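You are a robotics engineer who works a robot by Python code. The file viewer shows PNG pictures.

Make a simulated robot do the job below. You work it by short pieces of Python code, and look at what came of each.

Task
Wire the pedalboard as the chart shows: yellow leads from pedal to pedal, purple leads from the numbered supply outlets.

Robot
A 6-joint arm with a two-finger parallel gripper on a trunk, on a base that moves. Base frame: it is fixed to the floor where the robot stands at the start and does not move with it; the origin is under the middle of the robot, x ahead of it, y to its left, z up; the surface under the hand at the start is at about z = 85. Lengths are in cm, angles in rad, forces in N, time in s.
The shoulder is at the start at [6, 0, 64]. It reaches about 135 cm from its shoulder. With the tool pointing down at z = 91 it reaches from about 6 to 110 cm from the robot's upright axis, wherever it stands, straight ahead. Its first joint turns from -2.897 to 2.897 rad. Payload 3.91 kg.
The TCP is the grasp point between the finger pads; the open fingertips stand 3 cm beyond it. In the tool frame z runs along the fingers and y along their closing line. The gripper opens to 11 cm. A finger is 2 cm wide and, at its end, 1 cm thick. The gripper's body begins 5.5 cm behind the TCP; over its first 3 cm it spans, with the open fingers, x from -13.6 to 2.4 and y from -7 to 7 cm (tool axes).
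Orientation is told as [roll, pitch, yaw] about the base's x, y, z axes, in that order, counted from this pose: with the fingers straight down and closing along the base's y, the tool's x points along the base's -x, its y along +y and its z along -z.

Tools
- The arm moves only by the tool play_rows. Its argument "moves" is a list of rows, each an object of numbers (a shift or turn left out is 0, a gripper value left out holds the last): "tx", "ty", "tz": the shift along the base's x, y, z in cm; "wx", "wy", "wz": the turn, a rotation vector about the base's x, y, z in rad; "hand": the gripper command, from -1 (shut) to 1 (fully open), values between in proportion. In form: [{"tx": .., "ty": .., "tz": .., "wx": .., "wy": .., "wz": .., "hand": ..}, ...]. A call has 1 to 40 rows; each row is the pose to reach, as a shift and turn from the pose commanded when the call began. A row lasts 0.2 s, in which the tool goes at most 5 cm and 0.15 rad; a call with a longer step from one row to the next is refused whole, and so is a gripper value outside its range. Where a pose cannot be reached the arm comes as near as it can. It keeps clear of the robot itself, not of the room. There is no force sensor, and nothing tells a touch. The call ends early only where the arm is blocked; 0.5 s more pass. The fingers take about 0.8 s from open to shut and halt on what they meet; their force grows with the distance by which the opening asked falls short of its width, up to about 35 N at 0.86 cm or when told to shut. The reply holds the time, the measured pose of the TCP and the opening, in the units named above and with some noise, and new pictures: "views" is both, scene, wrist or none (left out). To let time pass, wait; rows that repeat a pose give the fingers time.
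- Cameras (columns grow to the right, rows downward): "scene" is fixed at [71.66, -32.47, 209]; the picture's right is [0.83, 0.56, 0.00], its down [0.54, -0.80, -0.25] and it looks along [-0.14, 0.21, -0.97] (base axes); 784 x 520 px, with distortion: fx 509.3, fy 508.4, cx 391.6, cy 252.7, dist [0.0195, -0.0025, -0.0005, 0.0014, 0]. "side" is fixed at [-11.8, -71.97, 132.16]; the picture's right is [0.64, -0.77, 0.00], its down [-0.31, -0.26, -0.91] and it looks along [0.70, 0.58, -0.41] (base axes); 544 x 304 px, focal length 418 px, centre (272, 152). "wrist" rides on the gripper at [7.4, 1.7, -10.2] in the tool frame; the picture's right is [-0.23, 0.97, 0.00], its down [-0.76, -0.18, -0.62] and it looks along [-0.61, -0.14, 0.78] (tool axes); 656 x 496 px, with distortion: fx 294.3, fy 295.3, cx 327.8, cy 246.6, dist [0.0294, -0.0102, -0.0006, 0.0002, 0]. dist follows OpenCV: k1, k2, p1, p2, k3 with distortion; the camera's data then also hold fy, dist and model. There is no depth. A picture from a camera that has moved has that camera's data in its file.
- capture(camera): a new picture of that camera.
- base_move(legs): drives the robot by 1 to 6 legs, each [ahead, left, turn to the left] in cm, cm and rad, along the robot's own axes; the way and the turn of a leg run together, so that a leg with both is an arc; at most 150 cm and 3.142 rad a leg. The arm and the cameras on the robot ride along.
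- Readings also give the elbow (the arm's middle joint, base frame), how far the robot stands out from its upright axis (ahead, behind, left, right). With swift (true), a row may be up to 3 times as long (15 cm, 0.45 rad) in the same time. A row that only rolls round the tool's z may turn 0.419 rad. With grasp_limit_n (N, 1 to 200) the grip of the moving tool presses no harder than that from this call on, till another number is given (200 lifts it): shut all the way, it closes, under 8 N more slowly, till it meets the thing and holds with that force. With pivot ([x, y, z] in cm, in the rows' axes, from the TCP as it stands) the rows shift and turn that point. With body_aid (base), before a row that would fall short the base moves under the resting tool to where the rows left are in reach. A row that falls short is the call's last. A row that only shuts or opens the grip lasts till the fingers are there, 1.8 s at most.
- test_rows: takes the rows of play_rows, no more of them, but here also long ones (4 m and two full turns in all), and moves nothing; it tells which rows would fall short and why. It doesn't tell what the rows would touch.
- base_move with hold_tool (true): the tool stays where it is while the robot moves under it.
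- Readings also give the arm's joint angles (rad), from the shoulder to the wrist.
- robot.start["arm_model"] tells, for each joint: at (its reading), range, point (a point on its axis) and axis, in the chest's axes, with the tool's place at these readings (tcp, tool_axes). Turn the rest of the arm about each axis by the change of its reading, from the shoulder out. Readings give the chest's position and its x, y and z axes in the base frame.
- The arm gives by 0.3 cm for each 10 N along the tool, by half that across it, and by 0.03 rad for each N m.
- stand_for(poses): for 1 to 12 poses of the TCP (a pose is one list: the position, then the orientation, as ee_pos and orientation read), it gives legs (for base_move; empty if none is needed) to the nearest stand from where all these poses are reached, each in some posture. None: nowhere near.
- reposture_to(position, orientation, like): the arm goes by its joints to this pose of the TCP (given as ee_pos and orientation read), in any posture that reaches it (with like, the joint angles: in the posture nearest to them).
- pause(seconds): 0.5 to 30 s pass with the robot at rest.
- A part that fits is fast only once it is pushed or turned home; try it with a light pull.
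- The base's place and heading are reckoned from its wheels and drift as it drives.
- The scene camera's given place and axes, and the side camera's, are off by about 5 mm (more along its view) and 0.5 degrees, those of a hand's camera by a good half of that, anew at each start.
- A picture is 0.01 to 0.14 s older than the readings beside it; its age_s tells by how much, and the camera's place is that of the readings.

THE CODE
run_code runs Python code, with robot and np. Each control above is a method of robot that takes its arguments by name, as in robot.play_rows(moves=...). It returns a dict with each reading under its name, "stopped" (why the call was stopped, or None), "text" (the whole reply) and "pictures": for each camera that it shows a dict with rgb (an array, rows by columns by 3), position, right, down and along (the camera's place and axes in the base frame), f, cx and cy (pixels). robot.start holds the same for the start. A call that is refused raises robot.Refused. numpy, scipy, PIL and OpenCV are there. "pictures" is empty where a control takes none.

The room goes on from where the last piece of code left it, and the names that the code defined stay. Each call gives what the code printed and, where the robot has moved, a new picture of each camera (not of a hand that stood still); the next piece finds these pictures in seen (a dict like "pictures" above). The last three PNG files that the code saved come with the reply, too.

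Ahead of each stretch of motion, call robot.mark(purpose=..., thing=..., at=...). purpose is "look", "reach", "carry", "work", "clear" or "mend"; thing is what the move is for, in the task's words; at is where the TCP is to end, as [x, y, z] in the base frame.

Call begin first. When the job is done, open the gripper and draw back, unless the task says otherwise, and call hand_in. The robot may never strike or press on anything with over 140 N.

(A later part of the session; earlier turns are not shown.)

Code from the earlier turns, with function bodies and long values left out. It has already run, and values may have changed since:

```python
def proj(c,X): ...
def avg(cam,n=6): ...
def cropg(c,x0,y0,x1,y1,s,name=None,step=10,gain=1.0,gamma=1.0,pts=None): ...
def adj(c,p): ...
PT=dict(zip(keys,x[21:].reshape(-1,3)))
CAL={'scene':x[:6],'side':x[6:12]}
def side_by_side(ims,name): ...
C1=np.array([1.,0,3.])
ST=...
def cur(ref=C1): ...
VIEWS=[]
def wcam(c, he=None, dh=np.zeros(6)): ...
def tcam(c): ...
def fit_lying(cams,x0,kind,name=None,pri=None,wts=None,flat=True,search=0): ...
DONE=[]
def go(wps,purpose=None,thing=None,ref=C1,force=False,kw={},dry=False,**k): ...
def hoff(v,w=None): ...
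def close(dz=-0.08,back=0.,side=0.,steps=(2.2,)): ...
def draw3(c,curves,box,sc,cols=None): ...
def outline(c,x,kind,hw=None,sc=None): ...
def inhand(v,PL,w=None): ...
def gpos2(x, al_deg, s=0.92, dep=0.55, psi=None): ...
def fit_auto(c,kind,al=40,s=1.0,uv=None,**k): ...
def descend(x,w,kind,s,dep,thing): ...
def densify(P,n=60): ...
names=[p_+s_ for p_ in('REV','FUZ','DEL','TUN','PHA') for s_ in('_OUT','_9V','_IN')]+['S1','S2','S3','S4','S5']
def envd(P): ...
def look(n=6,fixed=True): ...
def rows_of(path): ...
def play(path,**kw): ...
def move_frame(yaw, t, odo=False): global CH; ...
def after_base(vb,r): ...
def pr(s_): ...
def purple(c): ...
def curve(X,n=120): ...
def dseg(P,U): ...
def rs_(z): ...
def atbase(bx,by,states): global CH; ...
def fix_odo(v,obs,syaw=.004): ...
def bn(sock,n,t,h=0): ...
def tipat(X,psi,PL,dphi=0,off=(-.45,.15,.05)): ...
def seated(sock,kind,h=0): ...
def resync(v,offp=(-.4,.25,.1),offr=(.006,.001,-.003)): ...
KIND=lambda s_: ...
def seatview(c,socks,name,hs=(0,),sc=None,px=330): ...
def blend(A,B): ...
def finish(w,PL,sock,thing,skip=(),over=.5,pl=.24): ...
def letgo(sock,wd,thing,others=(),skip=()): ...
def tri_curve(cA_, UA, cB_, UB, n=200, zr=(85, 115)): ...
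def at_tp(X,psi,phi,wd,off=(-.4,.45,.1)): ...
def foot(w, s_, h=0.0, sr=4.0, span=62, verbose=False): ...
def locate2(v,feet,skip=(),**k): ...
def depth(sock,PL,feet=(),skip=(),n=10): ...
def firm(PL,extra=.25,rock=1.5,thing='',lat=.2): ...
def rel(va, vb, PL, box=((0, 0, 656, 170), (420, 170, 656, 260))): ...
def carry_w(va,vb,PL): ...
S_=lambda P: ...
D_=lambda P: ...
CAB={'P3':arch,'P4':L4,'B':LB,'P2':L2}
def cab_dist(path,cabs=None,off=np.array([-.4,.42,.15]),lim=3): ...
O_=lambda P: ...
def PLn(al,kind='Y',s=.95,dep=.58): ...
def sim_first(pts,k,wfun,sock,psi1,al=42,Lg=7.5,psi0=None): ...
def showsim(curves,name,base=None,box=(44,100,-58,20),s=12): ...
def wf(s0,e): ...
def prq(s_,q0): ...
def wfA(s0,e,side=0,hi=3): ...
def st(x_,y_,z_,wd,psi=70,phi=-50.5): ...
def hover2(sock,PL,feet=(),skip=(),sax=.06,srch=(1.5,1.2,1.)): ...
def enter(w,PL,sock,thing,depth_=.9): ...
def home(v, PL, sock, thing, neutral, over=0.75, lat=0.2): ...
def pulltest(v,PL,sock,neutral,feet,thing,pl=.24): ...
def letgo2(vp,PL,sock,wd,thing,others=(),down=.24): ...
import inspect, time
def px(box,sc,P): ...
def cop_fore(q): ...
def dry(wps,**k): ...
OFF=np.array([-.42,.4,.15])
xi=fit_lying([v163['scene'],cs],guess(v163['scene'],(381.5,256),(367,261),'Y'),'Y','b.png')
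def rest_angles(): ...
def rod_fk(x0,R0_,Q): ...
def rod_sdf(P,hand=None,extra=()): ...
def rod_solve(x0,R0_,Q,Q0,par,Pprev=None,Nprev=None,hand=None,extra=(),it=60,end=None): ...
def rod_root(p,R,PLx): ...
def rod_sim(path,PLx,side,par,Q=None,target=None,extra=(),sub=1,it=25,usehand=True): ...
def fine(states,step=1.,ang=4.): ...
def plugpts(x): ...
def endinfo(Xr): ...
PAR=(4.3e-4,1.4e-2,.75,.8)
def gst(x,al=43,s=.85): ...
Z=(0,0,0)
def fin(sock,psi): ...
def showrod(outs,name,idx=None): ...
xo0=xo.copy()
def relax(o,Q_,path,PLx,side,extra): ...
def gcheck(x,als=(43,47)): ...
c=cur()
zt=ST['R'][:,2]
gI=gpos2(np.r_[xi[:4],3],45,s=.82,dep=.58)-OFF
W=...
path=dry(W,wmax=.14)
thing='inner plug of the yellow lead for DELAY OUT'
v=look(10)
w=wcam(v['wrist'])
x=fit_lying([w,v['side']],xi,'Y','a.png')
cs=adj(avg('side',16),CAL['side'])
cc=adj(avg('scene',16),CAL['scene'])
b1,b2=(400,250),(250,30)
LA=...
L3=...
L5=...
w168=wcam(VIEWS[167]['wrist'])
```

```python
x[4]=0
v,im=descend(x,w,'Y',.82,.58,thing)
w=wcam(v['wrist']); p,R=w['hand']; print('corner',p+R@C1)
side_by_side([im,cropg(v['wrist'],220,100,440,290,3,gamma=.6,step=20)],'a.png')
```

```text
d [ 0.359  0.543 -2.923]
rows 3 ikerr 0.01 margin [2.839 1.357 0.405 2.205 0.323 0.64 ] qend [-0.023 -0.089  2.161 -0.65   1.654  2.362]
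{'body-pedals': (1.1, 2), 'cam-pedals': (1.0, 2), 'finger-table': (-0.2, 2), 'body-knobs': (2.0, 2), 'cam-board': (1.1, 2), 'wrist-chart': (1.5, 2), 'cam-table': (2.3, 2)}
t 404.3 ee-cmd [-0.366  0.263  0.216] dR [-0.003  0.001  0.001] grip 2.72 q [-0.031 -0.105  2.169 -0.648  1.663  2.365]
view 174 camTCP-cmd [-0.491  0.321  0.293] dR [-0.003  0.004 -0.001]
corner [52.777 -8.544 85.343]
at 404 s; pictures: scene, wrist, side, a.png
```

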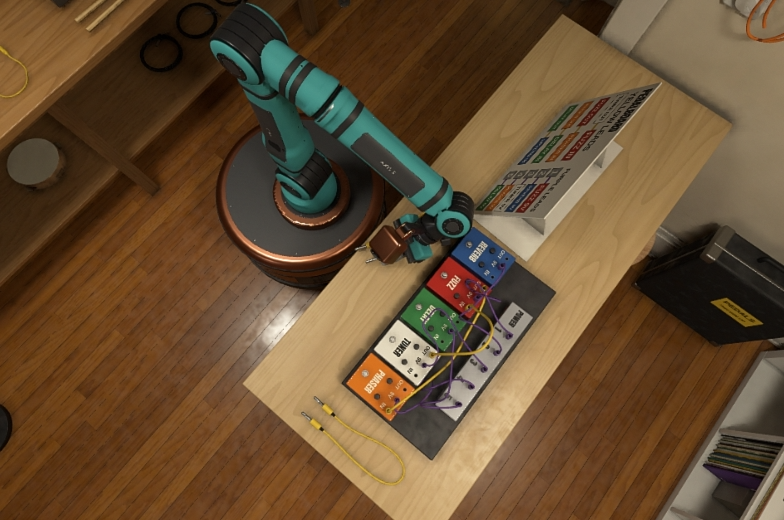

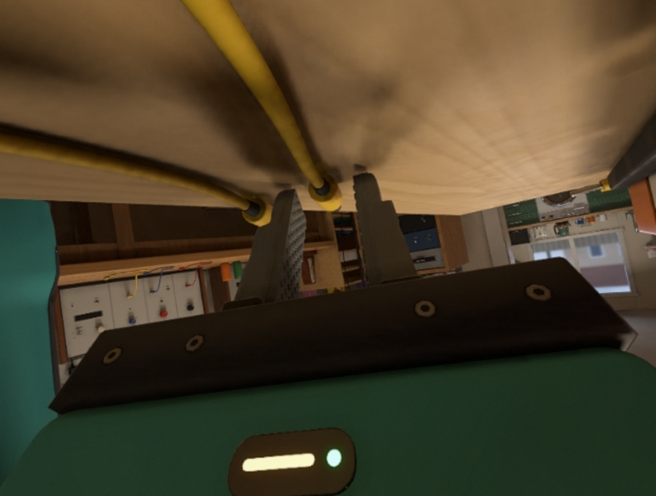

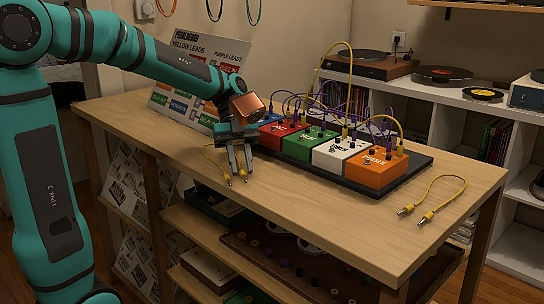

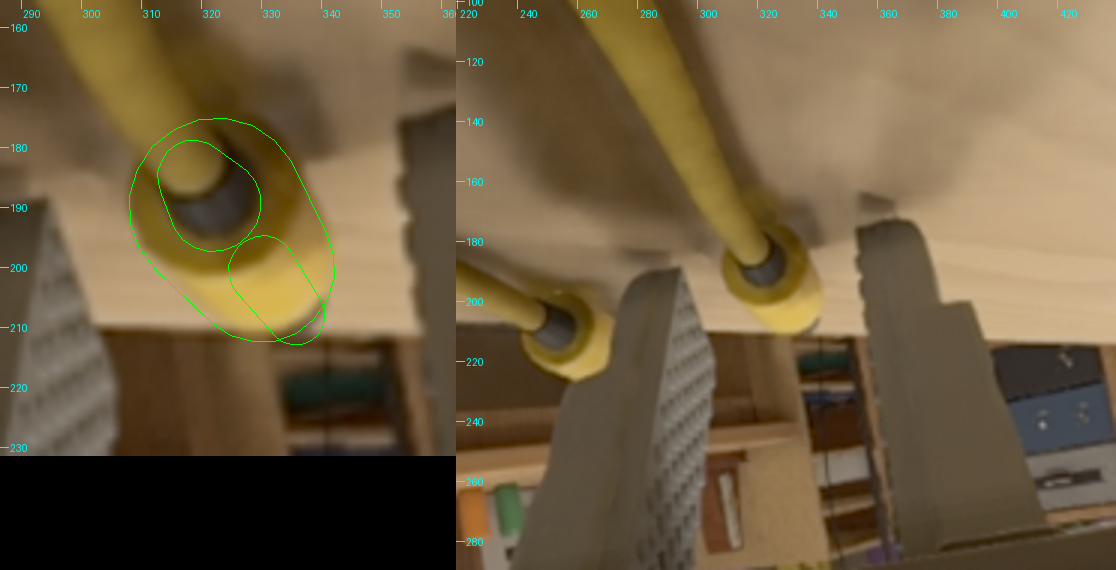

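```python
close(dz=-0.08,back=0.,side=0.,steps=(2.1,))
v=look(12); PL=fit_auto(v['wrist'],'Y',al=42,s=.83,uv=(321.8,187),sax=.08)
w=wcam(v['wrist']); print({k:PL[k] for k in ('E','a','tip','tilt','al')})
side_by_side([cropg(v['wrist'],295,160,360,235,6,gamma=.55,step=10),PL['im'],outline(v['side'],inhand(v,PL,w),'Y')],'a.png')
```

```text
t 405.2 ee-cmd [-0.456  0.243  0.056] dR [-0.003  0.003  0.003] grip 1.25 q [-0.031 -0.103  2.171 -0.649  1.662  2.365]
view 175 camTCP-cmd [-0.517  0.293  0.205] dR [-0.005  0.006 -0.001]
E [1.115 0.01  2.018] axial 0.02 tilt -1.1 ytilt -0.8 tip [-2.585 -0.069  6.287] {'front': (14, 0.08), 'rear': (49, 0.19), 'base': (27, 0.1)}
start (321.8, 187) corner ahead of rear face 0.81, axis above corner 0.56
{'E': array([1.115, 0.01 , 2.018]), 'a': array([-0.655, -0.014,  0.756]), 'tip': array([-2.585, -0.069,  6.287]), 'tilt': np.float64(-1.0850825310391592), 'al': 42}
at 405 s; pictures: scene, wrist, side, a.png
```

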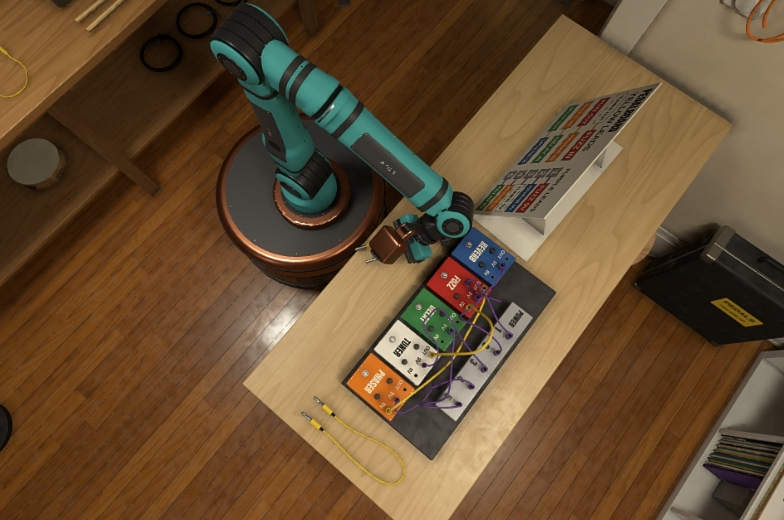

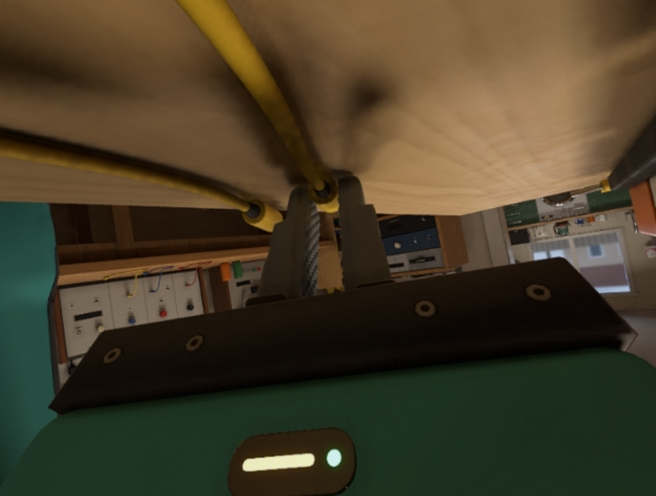

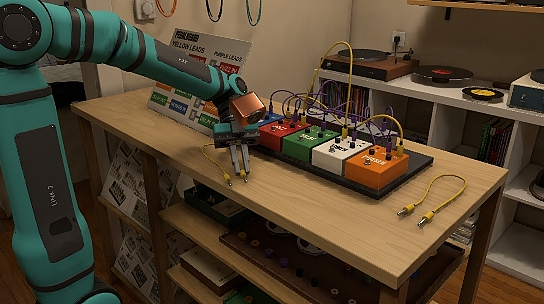

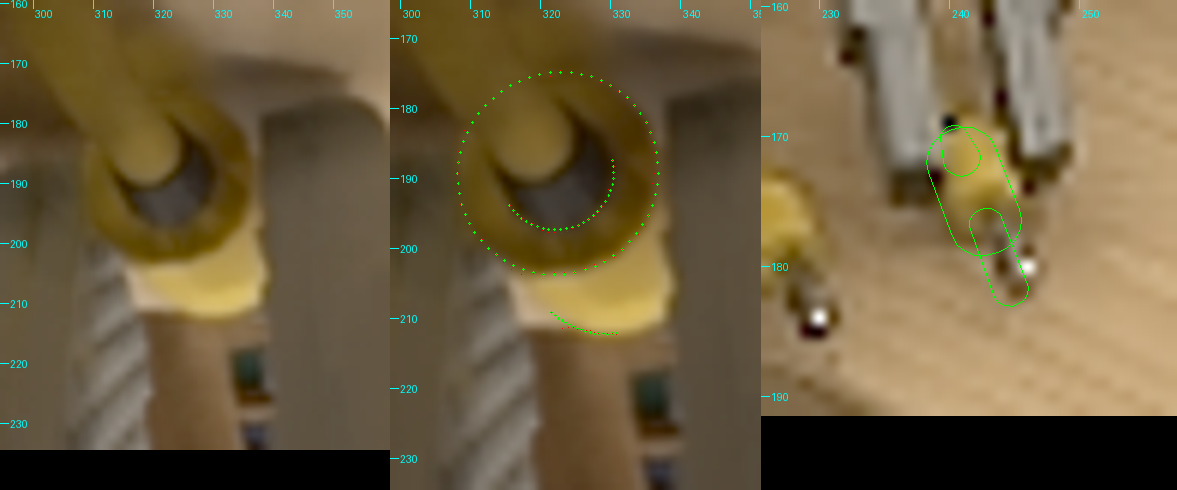

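```python
sock='DEL_OUT'; psi=-184; g=cur(); g[:3]+=OFF; EX=[n for n in DONE if n[0]!='S']
def fin2(off=Z): return [tipat(bn(sock,-8.5,-1.,4.6),psi,PL,-10,off=off),tipat(bn(sock,-4.3,-1.2,2.0),psi,PL,-1,off=off),tipat(bn(sock,-2.3,-1.,.8),psi,PL,0,off=off),tipat(bn(sock,0,0,.55),psi,PL,0,off=off),tipat(bn(sock,0,0,-2.95),psi,PL,0,off=off)]
t0=time.time(); OUT=[]
for mid in ([[60,-10,96,-155,0]],[[59,-13,93.5,-140,-25],[65,-14,98,-160,5]],[[57,-6,92,-140,-15],[62,-6,98,-165,25]],[[59,-9,94,-150,-30],[66,-11,99,-175,-5]],[[55,-9,92,-140,-5],[60,-11,97.5,-165,30]]):
    S2_=[g,np.r_[g[:3]+[.3,.0,3.],g[3]-3,-42,0]]+[np.r_[m_,0] for m_ in mid]+fin2(); pa=fine(S2_)
    o2,Q2=rod_sim(pa,PL,-1,PAR,target=plugpts(xo0),extra=EX+[densify(LA,60)]); Xr,Qr=relax(o2,Q2,pa,PL,-1,EX); print(mid,endinfo(o2[-1]),endinfo(Xr),'top',Xr[:,2].max().round(1),round(time.time()-t0)); gcheck(endinfo(Xr),(48,)); OUT.append(o2)
print(Xr.round(1))
```

```text
[[60, -10, 96, -155, 0]] [  53.3   -7.6   86.4 -164.6  -13.1] [  53.5   -7.6   86.4 -163.9  -12.4] top 101.5 7
  al 48 [  54.1   -7.4   86.  -163.9  -29.6    3. ] q [ 0.16 -0.09  2.06 -0.22  1.65  2.73] cf 5.1 {'cam-pedals': 1.4, 'cam-knobs': 0.4, 'finger-table': 0.8}
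[[59, -13, 93.5, -140, -25], [65, -14, 98, -160, 5]] [  50.8   -8.8   86.1 -163.8   -8.5] [  51.    -8.8   86.  -164.2   -7.7] top 100.3 15
  al 48 [  51.5   -8.6   85.5 -164.2  -34.3    3. ] q [ 0.18 -0.1   2.09 -0.26  1.7   2.72] cf 4.8 {'cam-pedals': 0.5, 'cam-knobs': 0.6, 'finger-table': 0.3}
[[57, -6, 92, -140, -15], [62, -6, 98, -165, 25]] [  51.1   -8.4   86.1 -163.9   -8. ] [  51.3   -8.5   86.  -164.4   -7.7] top 100.4 23
  al 48 [  51.8   -8.3   85.5 -164.4  -34.3    3. ] q [ 0.17 -0.1   2.08 -0.25  1.7   2.73] cf 4.8 {'cam-pedals': 0.3, 'cam-knobs': 0.3, 'finger-table': 0.3}
[[59, -9, 94, -150, -30], [66, -11, 99, -175, -5]] [  54.6   -7.2   86.6 -162.4  -16. ] [  54.8   -7.3   86.6 -162.8  -16.1] top 102.1 31
  al 48 [  55.4   -7.1   86.2 -162.8  -25.9    3. ] q [ 0.16 -0.1   2.04 -0.2   1.61  2.71] cf 5.4 {'cam-knobs': 1.1, 'finger-table': 1.0}
[[55, -9, 92, -140, -5], [60, -11, 97.5, -165, 30]] [  49.8   -8.4   86.2 -164.9  -15.7] [  49.9   -8.5   86.2 -166.7  -15.8] top 100.8 39
  al 48 [  50.5   -8.4   85.8 -166.7  -26.2    3. ] q [ 0.21 -0.17  2.12 -0.19  1.61  2.72] cf 5.3 {'finger-table': 0.6}
[[ 76.8 -13.   95.2]
 [ 76.3 -12.4  97.1]
 [ 75.2 -11.5  98.6]
 [ 74.  -10.3  99.7]
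 [ 72.6  -8.9 100.4]
 [ 71.3  -7.5 100.7]
 [ 70.   -5.9 100.8]
 [ 68.9  -4.2 100.6]
 [ 68.   -2.4 100.3]
 [ 67.3  -0.6  99.6]
 [ 67.1   1.1  98.5]
 [ 67.1   2.1  96.7]
 [ 66.9   1.8  94.7]
 [ 66.3   0.6  93.1]
 [ 65.3  -0.7  92. ]
 [ 64.   -2.   91. ]
 [ 62.6  -3.2  90.3]
 [ 61.   -4.3  89.6]
 [ 59.3  -5.3  89. ]
 [ 57.5  -6.1  88.4]
 [ 55.7  -6.9  87.9]
 [ 53.9  -7.5  87.4]
 [ 52.   -8.   86.8]
 [ 51.1  -8.2  86.5]
 [ 48.7  -8.8  85.8]
 [ 46.1  -9.4  85.1]]
at 405 s; pictures: none, as the robot has not moved
```

```python
mid=[[59,-9,94,-150,-30],[66,-11,99,-175,-3]]
S2_=[g,np.r_[g[:3]+[.3,.0,3.],g[3]-3,-44,0]]+[np.r_[m_,0] for m_ in mid]+fin2(); pa=fine(S2_)
o2,Q2=rod_sim(pa,PL,-1,PAR,target=plugpts(xo0),extra=EX); Xr,Qr=relax(o2,Q2,pa,PL,-1,EX); print(endinfo(Xr))
for i in range(0,len(o2),3):
    Xd=densify(o2[i][:-2],120); print(i,pa[i][2][:5].round(0),endinfo(o2[i]),{k:round(float(np.linalg.norm(Xd[:,None]-densify(P_,80)[None],axis=2).min()),1) for k,P_ in CAB.items() if k in('A','P3','P4','B')},'chart %.1f'%envd(Xd)['chart'].min(),'maxx %.1f'%Xd[:,0].max())
ii=np.linspace(8,len(o2)-1,6).astype(int)
side_by_side([draw3(cc,[o2[i] for i in ii],(340,190,540,400),4),draw3(cs,[o2[i] for i in ii],(190,30,420,200),4)],'a.png')
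offt=np.array([-.38,.45,.2])
W=[np.r_[cur()[:3]+[.3,.0,3.],g[3]-3,-44,0]]+[np.r_[np.array(m_[:3])-OFF,m_[3:],0] for m_ in mid]+fin2(offt)[:2]
path=dry(W,vmax=3.)
for p,R,s in path: print((p+R@PL['tip']+offt).round(1), s[3:5].round(0))
```

```text
[  54.3   -7.2   86.3 -161.8  -11.9]
0 [  53.   -8.   85. -126.  -49.] [  48.5   -7.8   85.9 -123.8    0.4] {'P3': 18.3, 'P4': 16.9, 'B': 19.6, 'A': 21.9} chart 2.4 maxx 63.4
3 [  53.   -8.   88. -129.  -44.] [  48.5   -7.8   85.8 -122.5    0.5] {'P3': 18.0, 'P4': 16.1, 'B': 19.0, 'A': 21.0} chart 2.4 maxx 63.3
6 [  55.   -9.   90. -135.  -39.] [  48.5   -7.8   85.8 -121.5    0.3] {'P3': 17.1, 'P4': 14.5, 'B': 17.6, 'A': 19.4} chart 2.5 maxx 63.6
9 [  57.   -9.   93. -143.  -35.] [  48.5   -7.9   85.9 -127.4   -0.1] {'P3': 14.1, 'P4': 10.9, 'B': 14.1, 'A': 16.0} chart 3.5 maxx 66.1
12 [  59.   -9.   94. -152.  -29.] [  48.6   -7.9   85.9 -132.7   -0.4] {'P3': 12.6, 'P4': 8.7, 'B': 12.1, 'A': 13.8} chart 4.0 maxx 66.8
15 [  62.  -10.   96. -161.  -21.] [  48.7   -8.1   85.9 -143.2   -1.2] {'P3': 10.4, 'P4': 6.2, 'B': 9.7, 'A': 11.5} chart 4.8 maxx 67.9
18 [  64.  -11.   98. -170.  -12.] [  49.    -8.2   86.1 -150.8  -12. ] {'P3': 7.6, 'P4': 3.5, 'B': 6.7, 'A': 8.8} chart 6.5 maxx 70.8
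21 [  66.  -11.   99. -176.   -2.] [  49.6   -8.1   86.2 -155.8  -14.9] {'P3': 6.3, 'P4': 2.9, 'B': 5.6, 'A': 7.4} chart 7.6 maxx 72.3
24 [  67.  -11.  100. -180.   10.] [  50.2   -8.    86.4 -158.7  -12.8] {'P3': 5.9, 'P4': 4.0, 'B': 6.3, 'A': 7.6} chart 8.4 maxx 72.6
27 [  69.  -11.  101. -183.   23.] [  53.4   -7.1   86.7 -159.2  -17.3] {'P3': 4.3, 'P4': 5.4, 'B': 7.0, 'A': 8.1} chart 8.2 maxx 74.0
30 [  70.  -11.  101. -184.   32.] [  53.7   -6.8   86.9 -156.   -20.6] {'P3': 7.2, 'P4': 8.6, 'B': 9.9, 'A': 8.4} chart 6.9 maxx 70.9
33 [  73.  -11.   99. -184.   39.] [  53.9   -6.8   86.8 -155.9  -19.1] {'P3': 4.6, 'P4': 7.8, 'B': 7.2, 'A': 5.9} chart 6.6 maxx 72.2
36 [  75.  -12.   97. -184.   41.] [  54.1   -7.    86.5 -159.2  -14.7] {'P3': 1.9, 'P4': 5.9, 'B': 4.6, 'A': 3.8} chart 7.2 maxx 74.7
39 [  77.  -13.   97. -184.   41.] [  54.2   -7.2   86.4 -162.3  -13.7] {'P3': 0.3, 'P4': 5.2, 'B': 2.8, 'A': 2.7} chart 8.4 maxx 76.8
42 [  77.  -13.   94. -184.   41.] [  54.3   -7.2   86.4 -162.8  -13.3] {'P3': 0.6, 'P4': 3.8, 'B': 3.1, 'A': 2.5} chart 8.5 maxx 76.8
rows 17 ikerr 0.00 margin [2.534 1.238 0.424 2.235 0.263 0.167] qend [ 0.321 -0.21   1.998  0.26   0.69   2.74 ]
{'body-pedals': (1.8, 0), 'body-knobs': (2.3, 0), 'cam-pedals': (0.8, 0), 'finger-table': (0.9, 0), 'wrist-chart': (2.2, 0)}
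cop-fore 4.9 {'P4-cam': (2.1, 4), 'P5-fing': (0.2, 16)}
[ 50.  -12.2  86.7] [-127.  -47.]
[ 50.1 -12.1  88.6] [-130.  -43.]
[ 51.3 -11.8  90.4] [-136.  -39.]
[ 52.9 -11.6  91.7] [-142.  -35.]
[ 54.6 -11.3  92.8] [-149.  -31.]
[ 56.1 -11.1  93.7] [-155.  -26.]
[ 57.6 -11.1  94.5] [-161.  -21.]
[ 59.1 -11.1  95.1] [-166.  -16.]
[ 60.7 -11.2  95.6] [-171.  -10.]
[ 62.2 -11.2  95.9] [-175.   -3.]
[ 63.5 -11.2  96.1] [-178.    4.]
[ 64.6 -11.1  96.2] [-180.   11.]
[ 65.8 -11.1  96.3] [-182.   18.]
[ 67.2 -11.2  96.3] [-184.   26.]
[ 69.3 -11.3  95.9] [-184.   33.]
[ 71.6 -11.4  94.4] [-184.   38.]
[ 72.6 -11.4  93.6] [-184.   40.]
at 405 s; pictures: a.png
```

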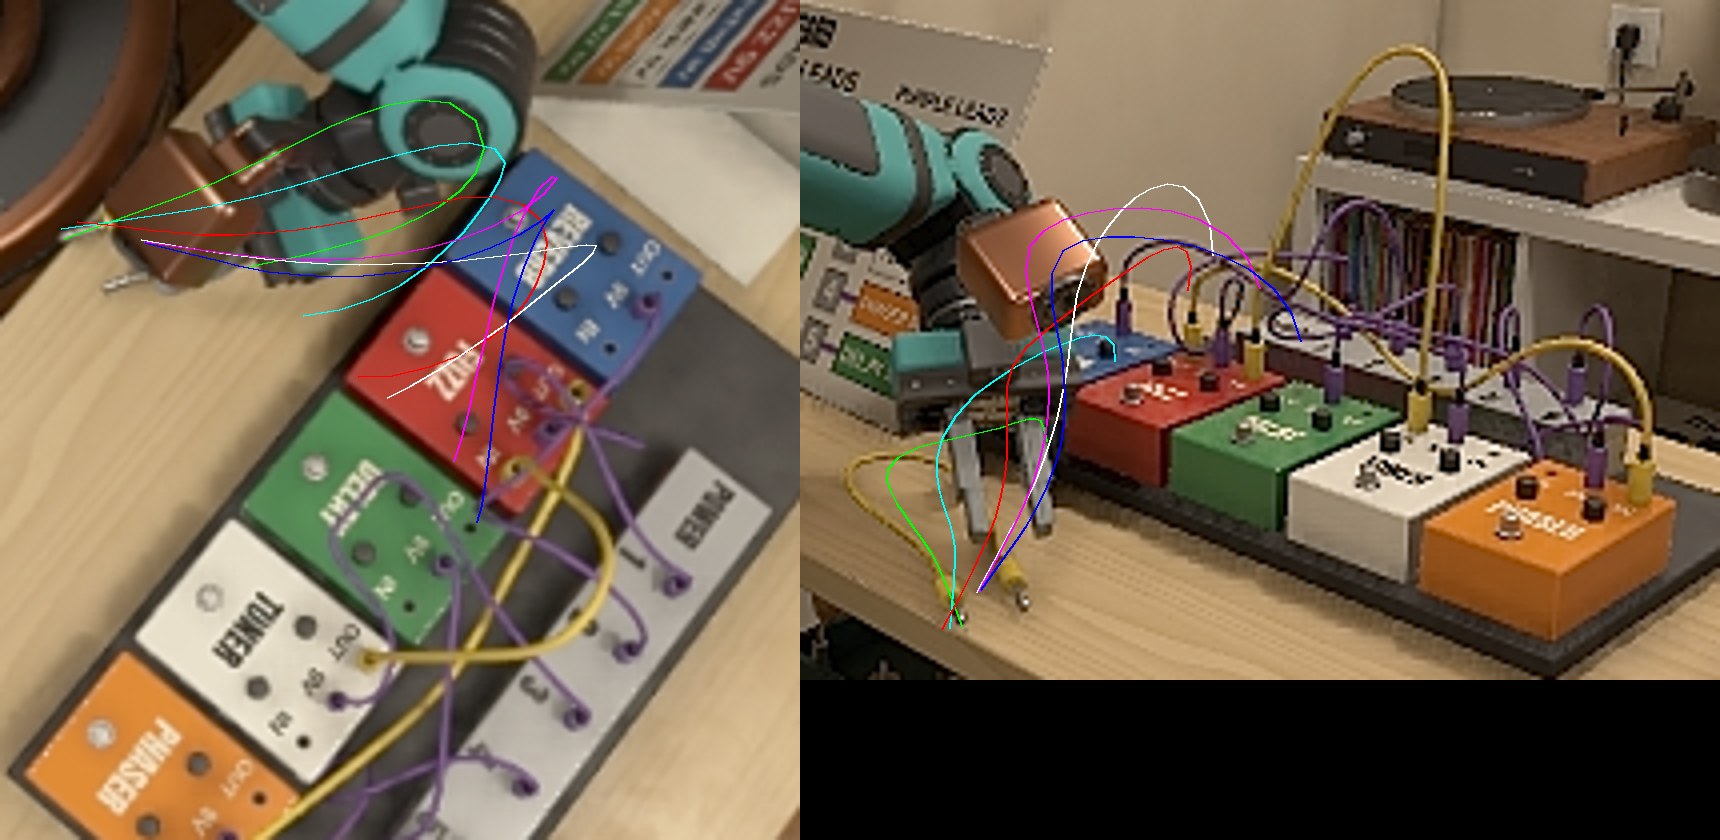

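```python
thing='yellow lead DELAY OUT to REVERB IN'
W[0][0]-=.4
go(W,'carry',thing,vmax=3.)
v=look(10); w=wcam(v['wrist'])
cropg(v['wrist'],100,0,530,330,3,'a.png',gamma=.7,step=20,pts=proj(w,[PT[n] for n in names]))
cropg(v['side'],200,30,400,200,6,'b.png',gamma=.8,step=0)
cropg(v['scene'],350,200,530,380,6,'c.png',gamma=.8,step=0)
```

```text
rows 17 ikerr 0.00 margin [2.534 1.238 0.422 2.235 0.263 0.167] qend [ 0.321 -0.21   1.998  0.26   0.69   2.74 ]
{'body-pedals': (1.9, 0), 'body-knobs': (2.4, 0), 'cam-pedals': (0.9, 0), 'finger-table': (0.9, 0), 'wrist-chart': (2.3, 0)}
t 409.2 ee-cmd [-0.372  0.298  0.2  ] dR [ 0.002  0.002 -0.004] grip 1.25 q [ 0.319 -0.223  2.005  0.255  0.696  2.749]
view 176 camTCP-cmd [-0.524  0.21   0.043] dR [ 0.004  0.001 -0.002]
at 410 s; pictures: scene, wrist, side, a.png, b.png, c.png
```

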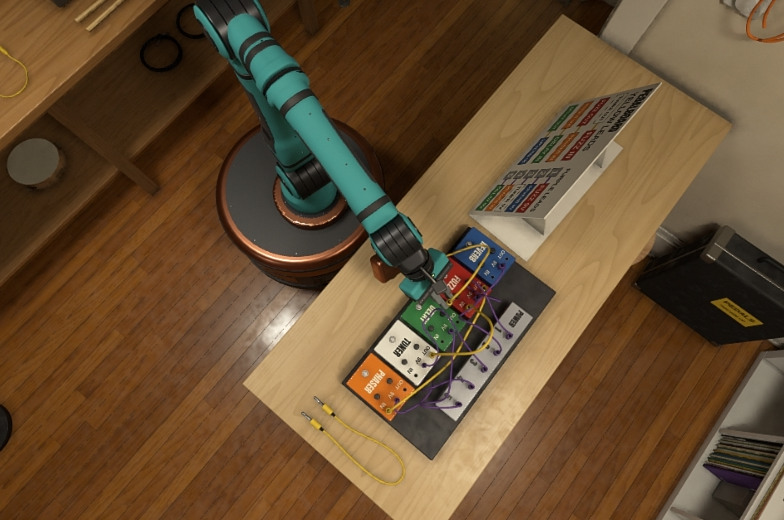

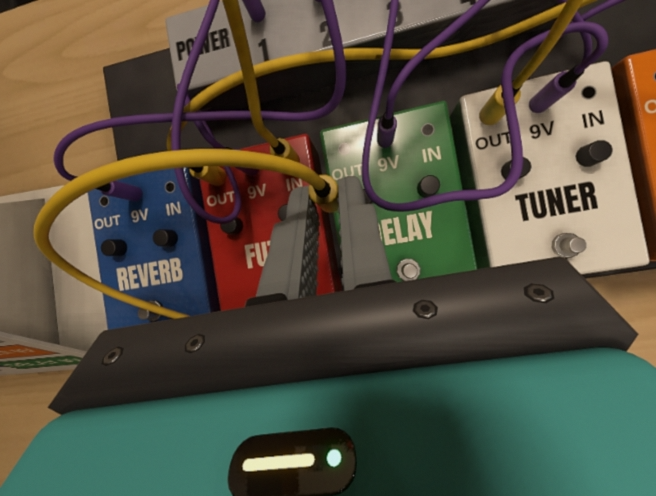

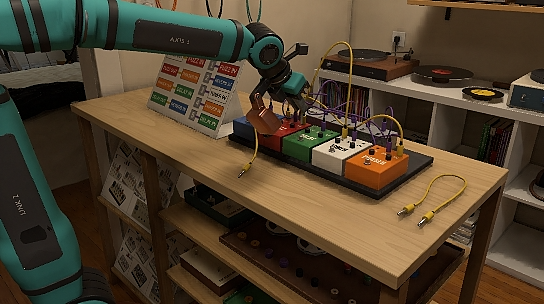

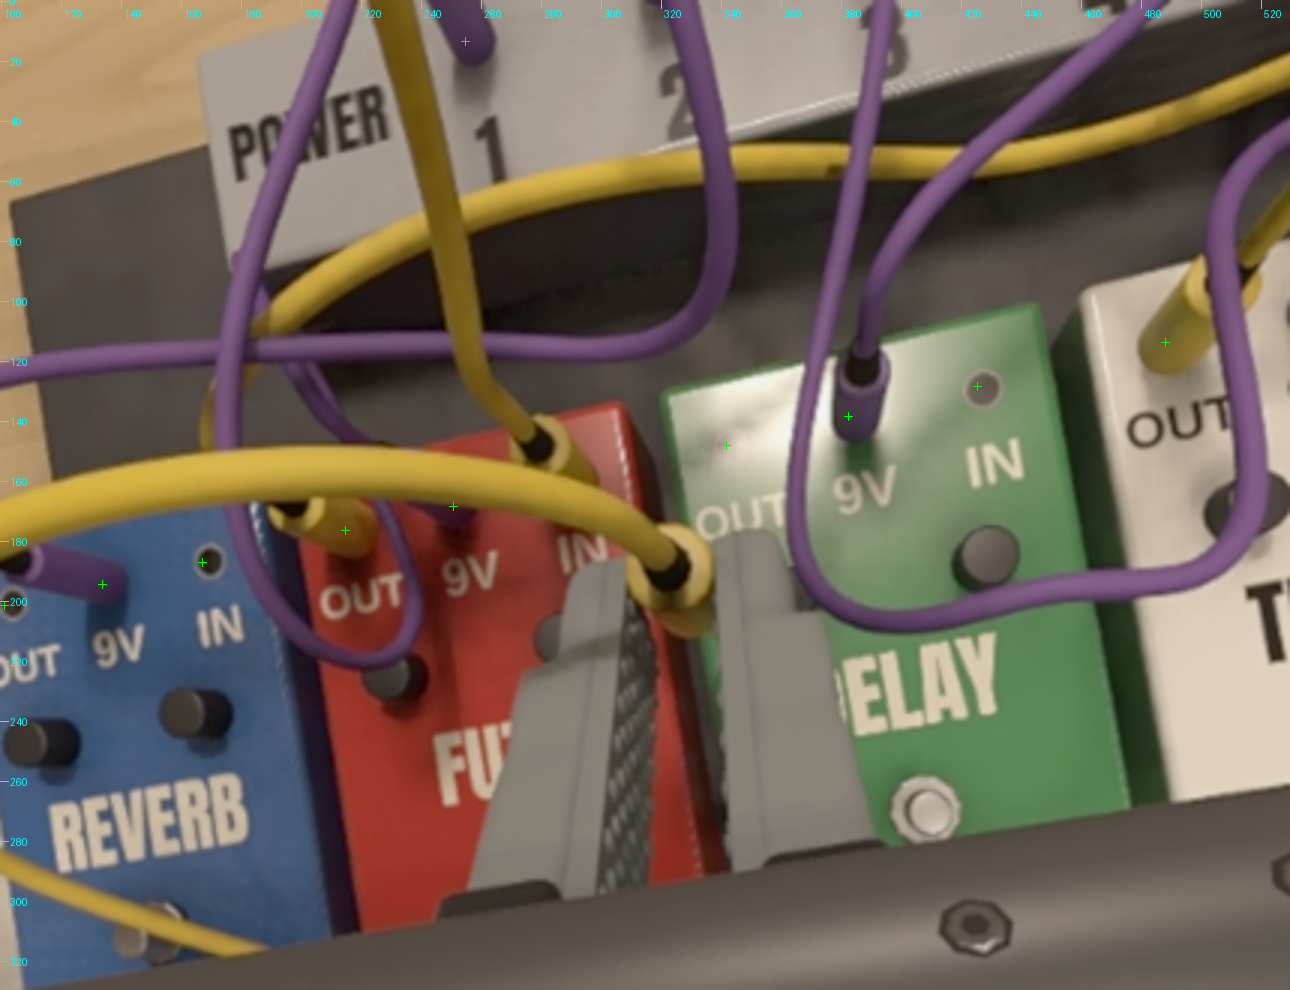

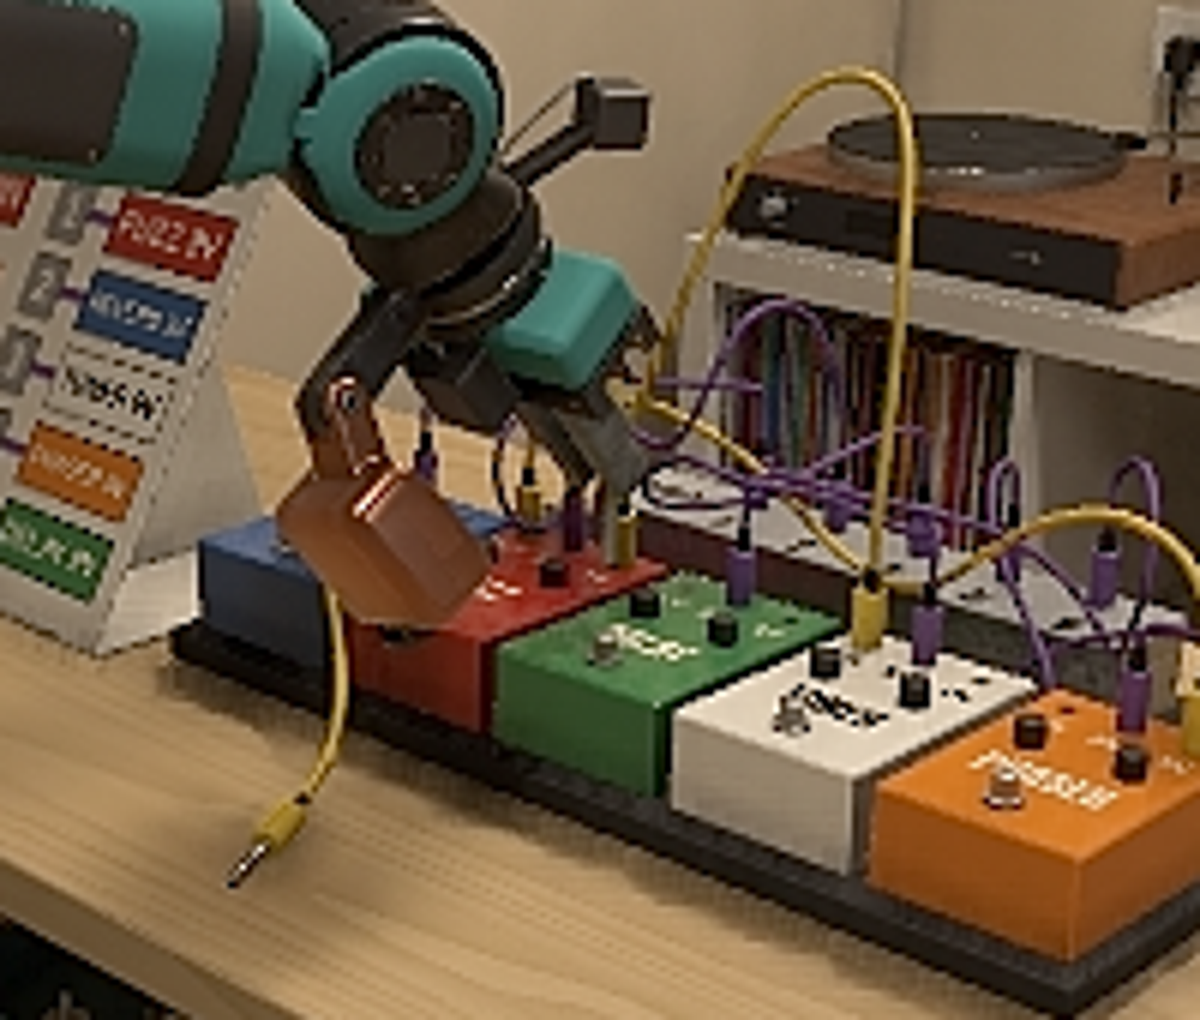

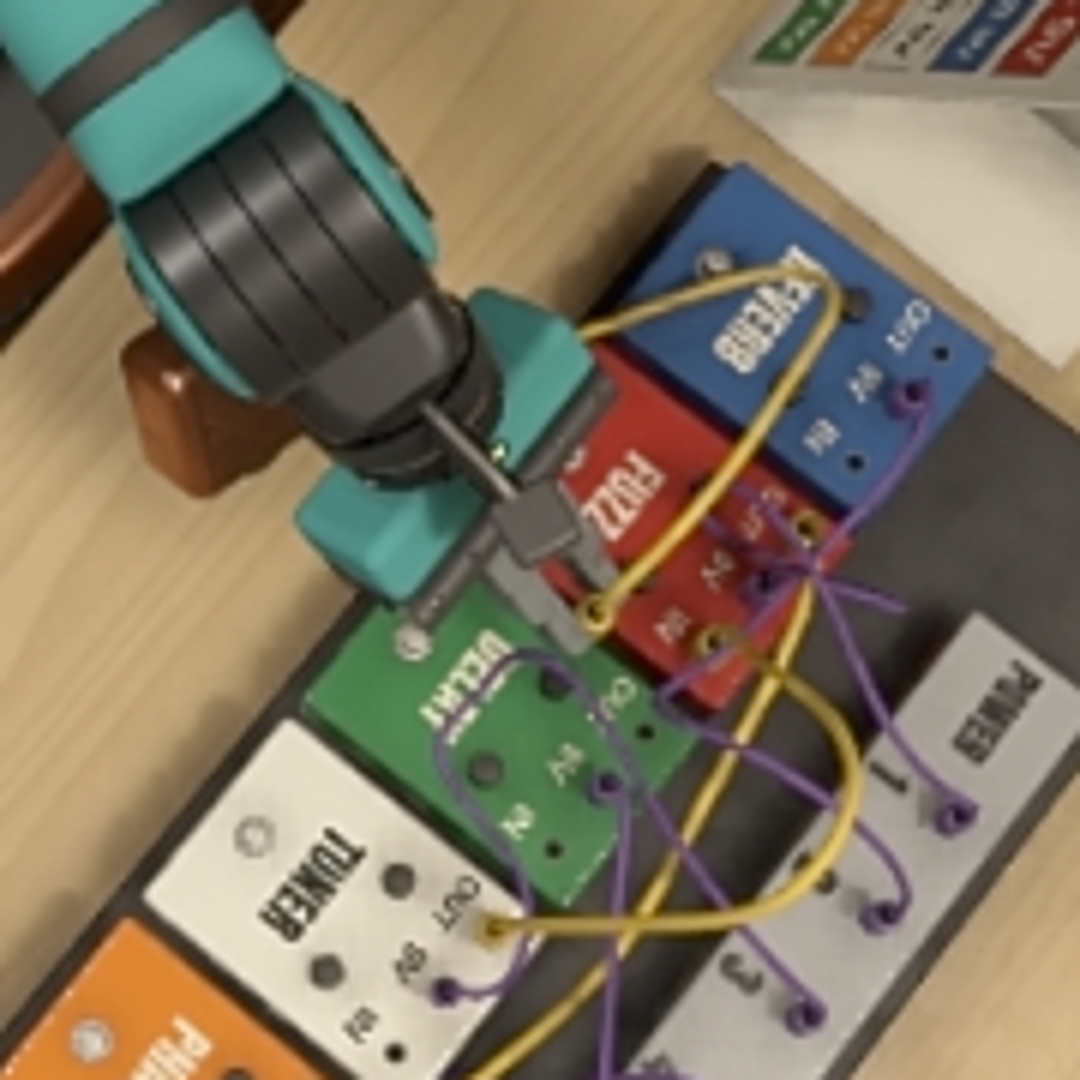

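```python
FEET=['DEL_9V','TUN_OUT','REV_9V','TUN_9V']
w,f=locate2(v,FEET,skip=['DEL_OUT'],sp=.2)
P2=fit_auto(v['wrist'],'Y',al=PL['al'],s=.81,uv=proj(tcam(v['wrist']),PL['E']),tilt0=PL['tilt'],sax=.06); PL=blend(P2,PL)
p,R=w['hand']; offt=p+R@PL['tip']-(ST['p']+ST['R']@PL['tip']); print('offt',offt,'axis',R@PL['a'])
offt=(offt+[-.35,.45,.1])/2
W=[tipat(bn(sock,-2.3,-1.,.9),psi,PL,0,off=offt),tipat(bn(sock,0,0,.55),psi,PL,0,off=offt)]
go(W,'carry',thing,vmax=1.6)
FEET=['DEL_9V','TUN_OUT','REV_9V','FUZ_IN']
v,w,P2=hover2(sock,PL,FEET)
```

```text
DEL_9V offset [0.22 0.01] n 45 inl 45
TUN_OUT offset [-0.26 -0.07] n 45 inl 45
REV_9V offset [-0.07 -0.61] n 41 inl 33
TUN_9V offset [0.06 0.28] n 45 inl 45
dh [ 0.031  0.129  0.118 -0.001 -0.     0.003] {'DEL_IN': [0.0, -0.0], 'TUN_IN': [-0.0, 0.2], 'DEL_9V': [-0.2, -0.1], 'TUN_OUT': [0.3, 0.1], 'REV_9V': [0.0, 0.1], 'TUN_9V': [-0.1, -0.2]}
E [1.136 0.013 1.988] axial -0.03 tilt -0.8 ytilt -0.4 tip [-2.584 -0.026  6.24 ] {'front': (17, 0.08), 'rear': (50, 0.24), 'base': (27, 0.1)}
start [322.313 189.117] corner ahead of rear face 0.84, axis above corner 0.56
offt [-0.501  0.359  0.158] axis [-0.02   0.015 -1.   ]
rows 5 ikerr 0.00 margin [2.538 1.262 0.565 2.573 1.332 0.266] qend [ 0.324 -0.136  1.963  0.289  0.635  2.708]
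{'finger-plugs': (0.4, 4)}
t 411.1 ee-cmd [-0.353  0.299  0.199] dR [ 0.004  0.001 -0.003] grip 1.25 q [ 0.323 -0.15   1.97   0.286  0.642  2.716]
view 177 camTCP-cmd [-0.435  0.216  0.272] dR [ 0.005  0.003 -0.001]
DEL_9V offset [0.51 0.5 ] n 39 inl 31
TUN_OUT offset [-0.39 -0.08] n 45 inl 45
REV_9V offset [ 0.65 -0.23] n 36 inl 31
FUZ_IN offset [-1.82  0.24] n 29 inl 18
dh [-0.044  0.171 -0.031  0.001  0.     0.002] {'DEL_IN': [0.1, 0.1], 'TUN_IN': [-0.1, -0.0], 'DEL_9V': [-0.4, -0.5], 'TUN_OUT': [0.4, 0.1], 'REV_9V': [0.0, 0.1]}
E [1.151 0.021 1.975] axial -0.04 tilt -1.7 ytilt -0.2 tip [-2.504  0.002  6.284] {'front': (17, 0.09), 'rear': (44, 0.2), 'base': (27, 0.11)}
start [322.286 189.065] corner ahead of rear face 0.86, axis above corner 0.55
tip-socket [-0.071  0.028  0.655] axis [-0.002  0.017 -1.   ] hand-cmd at tip [-0.497  0.432  0.234]
tip-socket [-0.    -0.027  0.693] axis [ 0.01   0.009 -1.   ] hand-cmd at tip [-0.496  0.432  0.234]
at 411 s; pictures: scene, wrist, side, a.png
```

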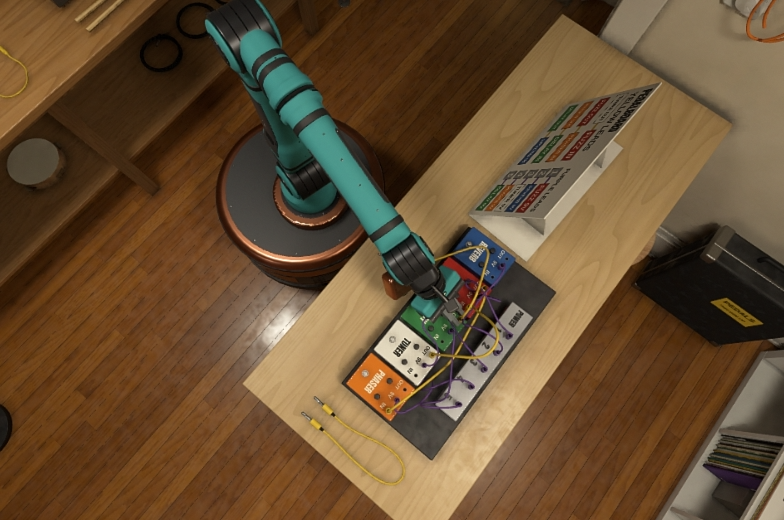

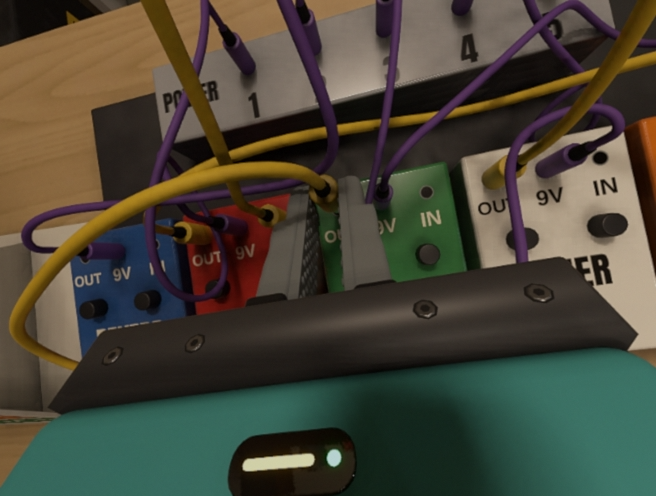

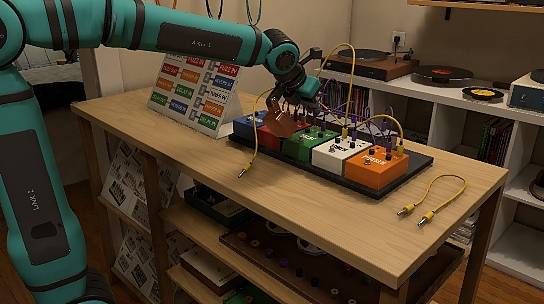

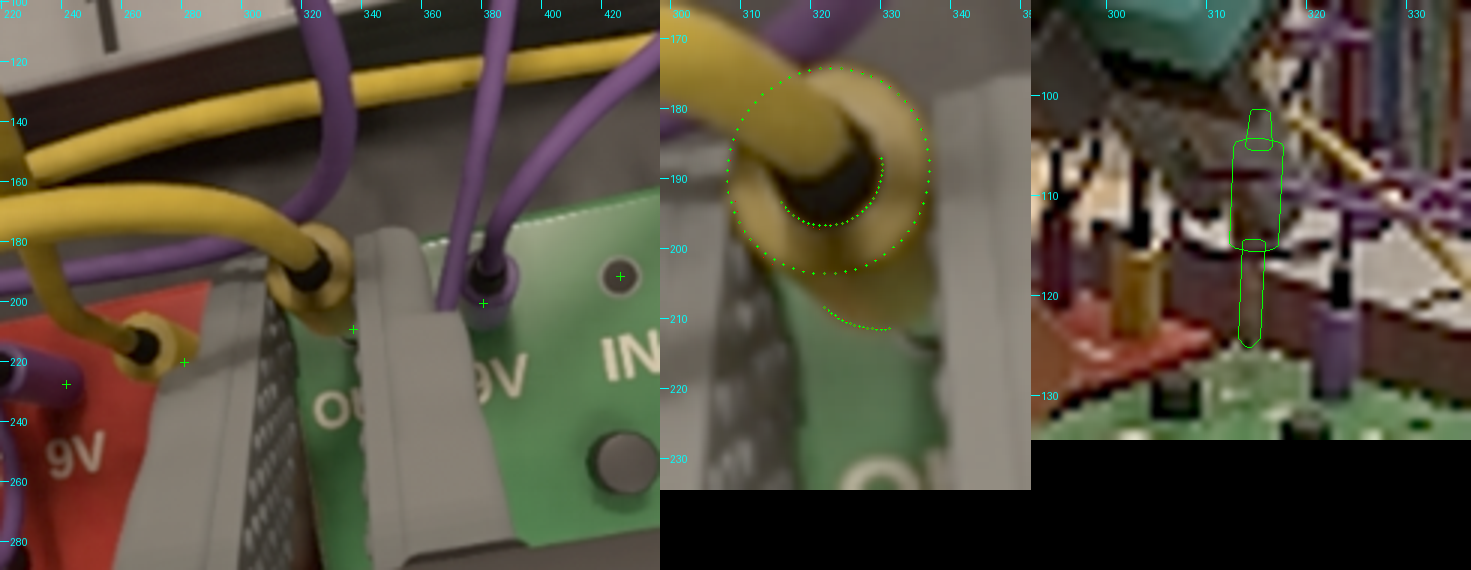

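```python
PL=blend(P2,PL); neutral=enter(w,PL,sock,thing); print('neutral',neutral)
FEET=['DEL_9V','TUN_OUT','REV_9V']
v=depth(sock,PL,FEET)
if abs(v['hc'][2]-neutral[2])<.3 and np.hypot(*v['face'][:2])<.2:
    neutral[2]=(neutral[2]+v['hc'][2])/2
    home(v,PL,sock,thing,neutral); v=depth(sock,PL,FEET)
side_by_side([cropg(v['wrist'],220,100,440,290,3,gamma=.7,step=20),v['P']['im'],outline(v['side'],inhand(v,PL,v['w']),'Y')],'a.png')
```

```text
t 412.1 ee-cmd [-0.309  0.351  0.216] dR [ 0.006  0.003 -0.004] grip 1.25 q [ 0.321 -0.143  1.99   0.297  0.62   2.705]
neutral [-0.496  0.432  0.234]
view 178 camTCP-cmd [-0.411  0.247  0.292] dR [ 0.008  0.002 -0.001]
n 5 face [ 0.05 -0.02  2.18] refit rear 4.99 axis [-0.019 -0.016] low 2.72 hand-cmd [-0.44  0.43  0.37]
{'finger-pedals': (0.4, 0), 'finger-knobs': (1.0, 0), 'finger-plugs': (0.4, 0)}
t 413.6 ee-cmd [-0.428  0.292  0.832] dR [ 0.005 -0.008 -0.002] grip 1.25 q [ 0.323 -0.136  2.03   0.332  0.565  2.665]
view 179 camTCP-cmd [-0.714  0.23   0.948] dR [ 0.006 -0.009  0.001]
n 4 face [-0.01  0.01  0.  ] refit rear 2.61 axis [0.001 0.014] low 0.53 hand-cmd [-0.64  0.47  1.05]
at 414 s; pictures: scene, wrist, side, a.png
```

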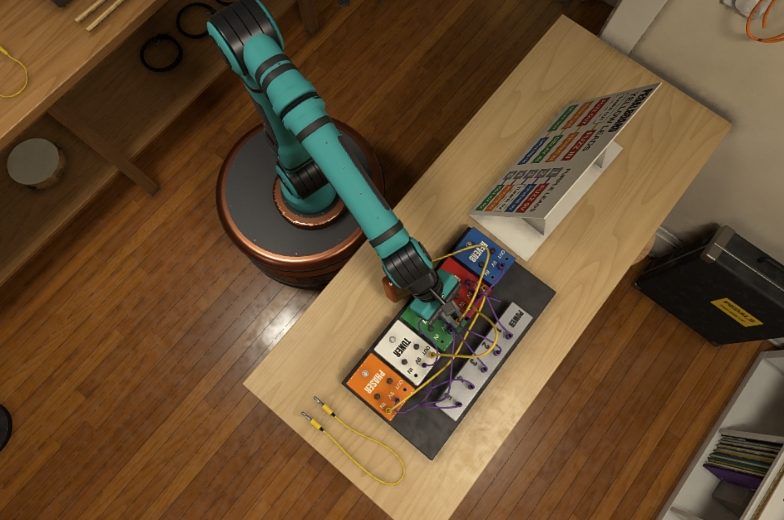

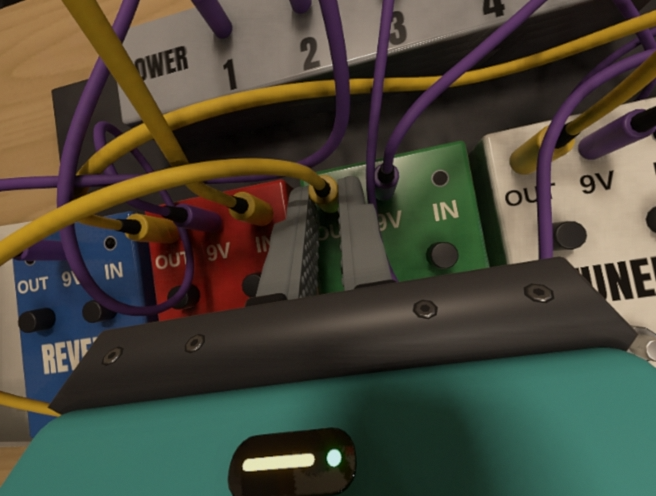

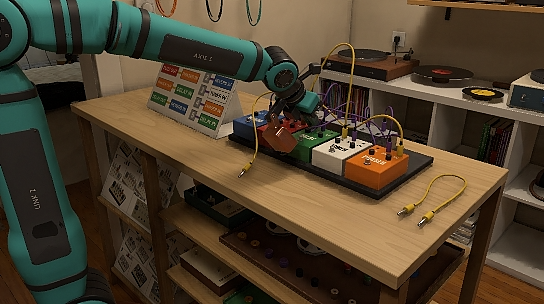

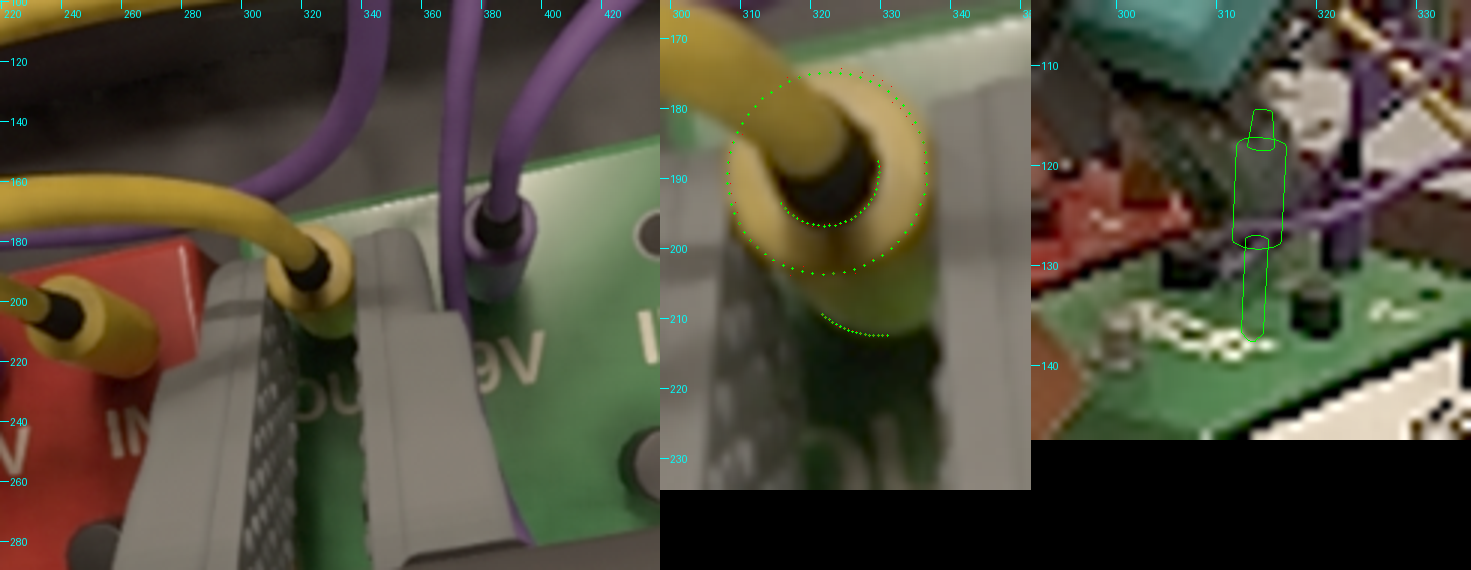

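```python
v,rise=pulltest(v,PL,sock,neutral,FEET,thing)
if rise<.05:
    vp=v; v,w=letgo2(v,PL,sock,1.7,thing,['TUN_OUT','FUZ_IN','DEL_9V'])
```

```text
t 414.2 ee-cmd [-0.218  0.29  -0.139] dR [ 0.005 -0.001 -0.001] grip 1.25 q [ 0.323 -0.136  2.026  0.319  0.576  2.679]
view 180 camTCP-cmd [-0.41   0.305 -0.133] dR [ 0.007 -0.    -0.002]
n 4 face [0.01 0.   0.  ] refit rear 2.60 axis [-0.009  0.015] low 0.54 hand-cmd [-0.46  0.45  0.06]
moved [0.012 0.001 0.003] turned [-0.     0.008 -0.001] pts 82 med err 0.04
pull 0.24 rise 0.003
t 415.0 ee-cmd [-0.258  0.27   0.081] dR [ 0.005  0.002 -0.   ] grip 1.64 q [ 0.323 -0.136  2.026  0.318  0.578  2.679]
view 181 camTCP-cmd [-0.458  0.288  0.086] dR [ 0.007  0.001 -0.002]
moved [-0.047 -0.02  -0.018] turned [ 0.001  0.002 -0.   ] pts 78 med err 0.06
at 415 s; pictures: scene, wrist, side, a.png
```

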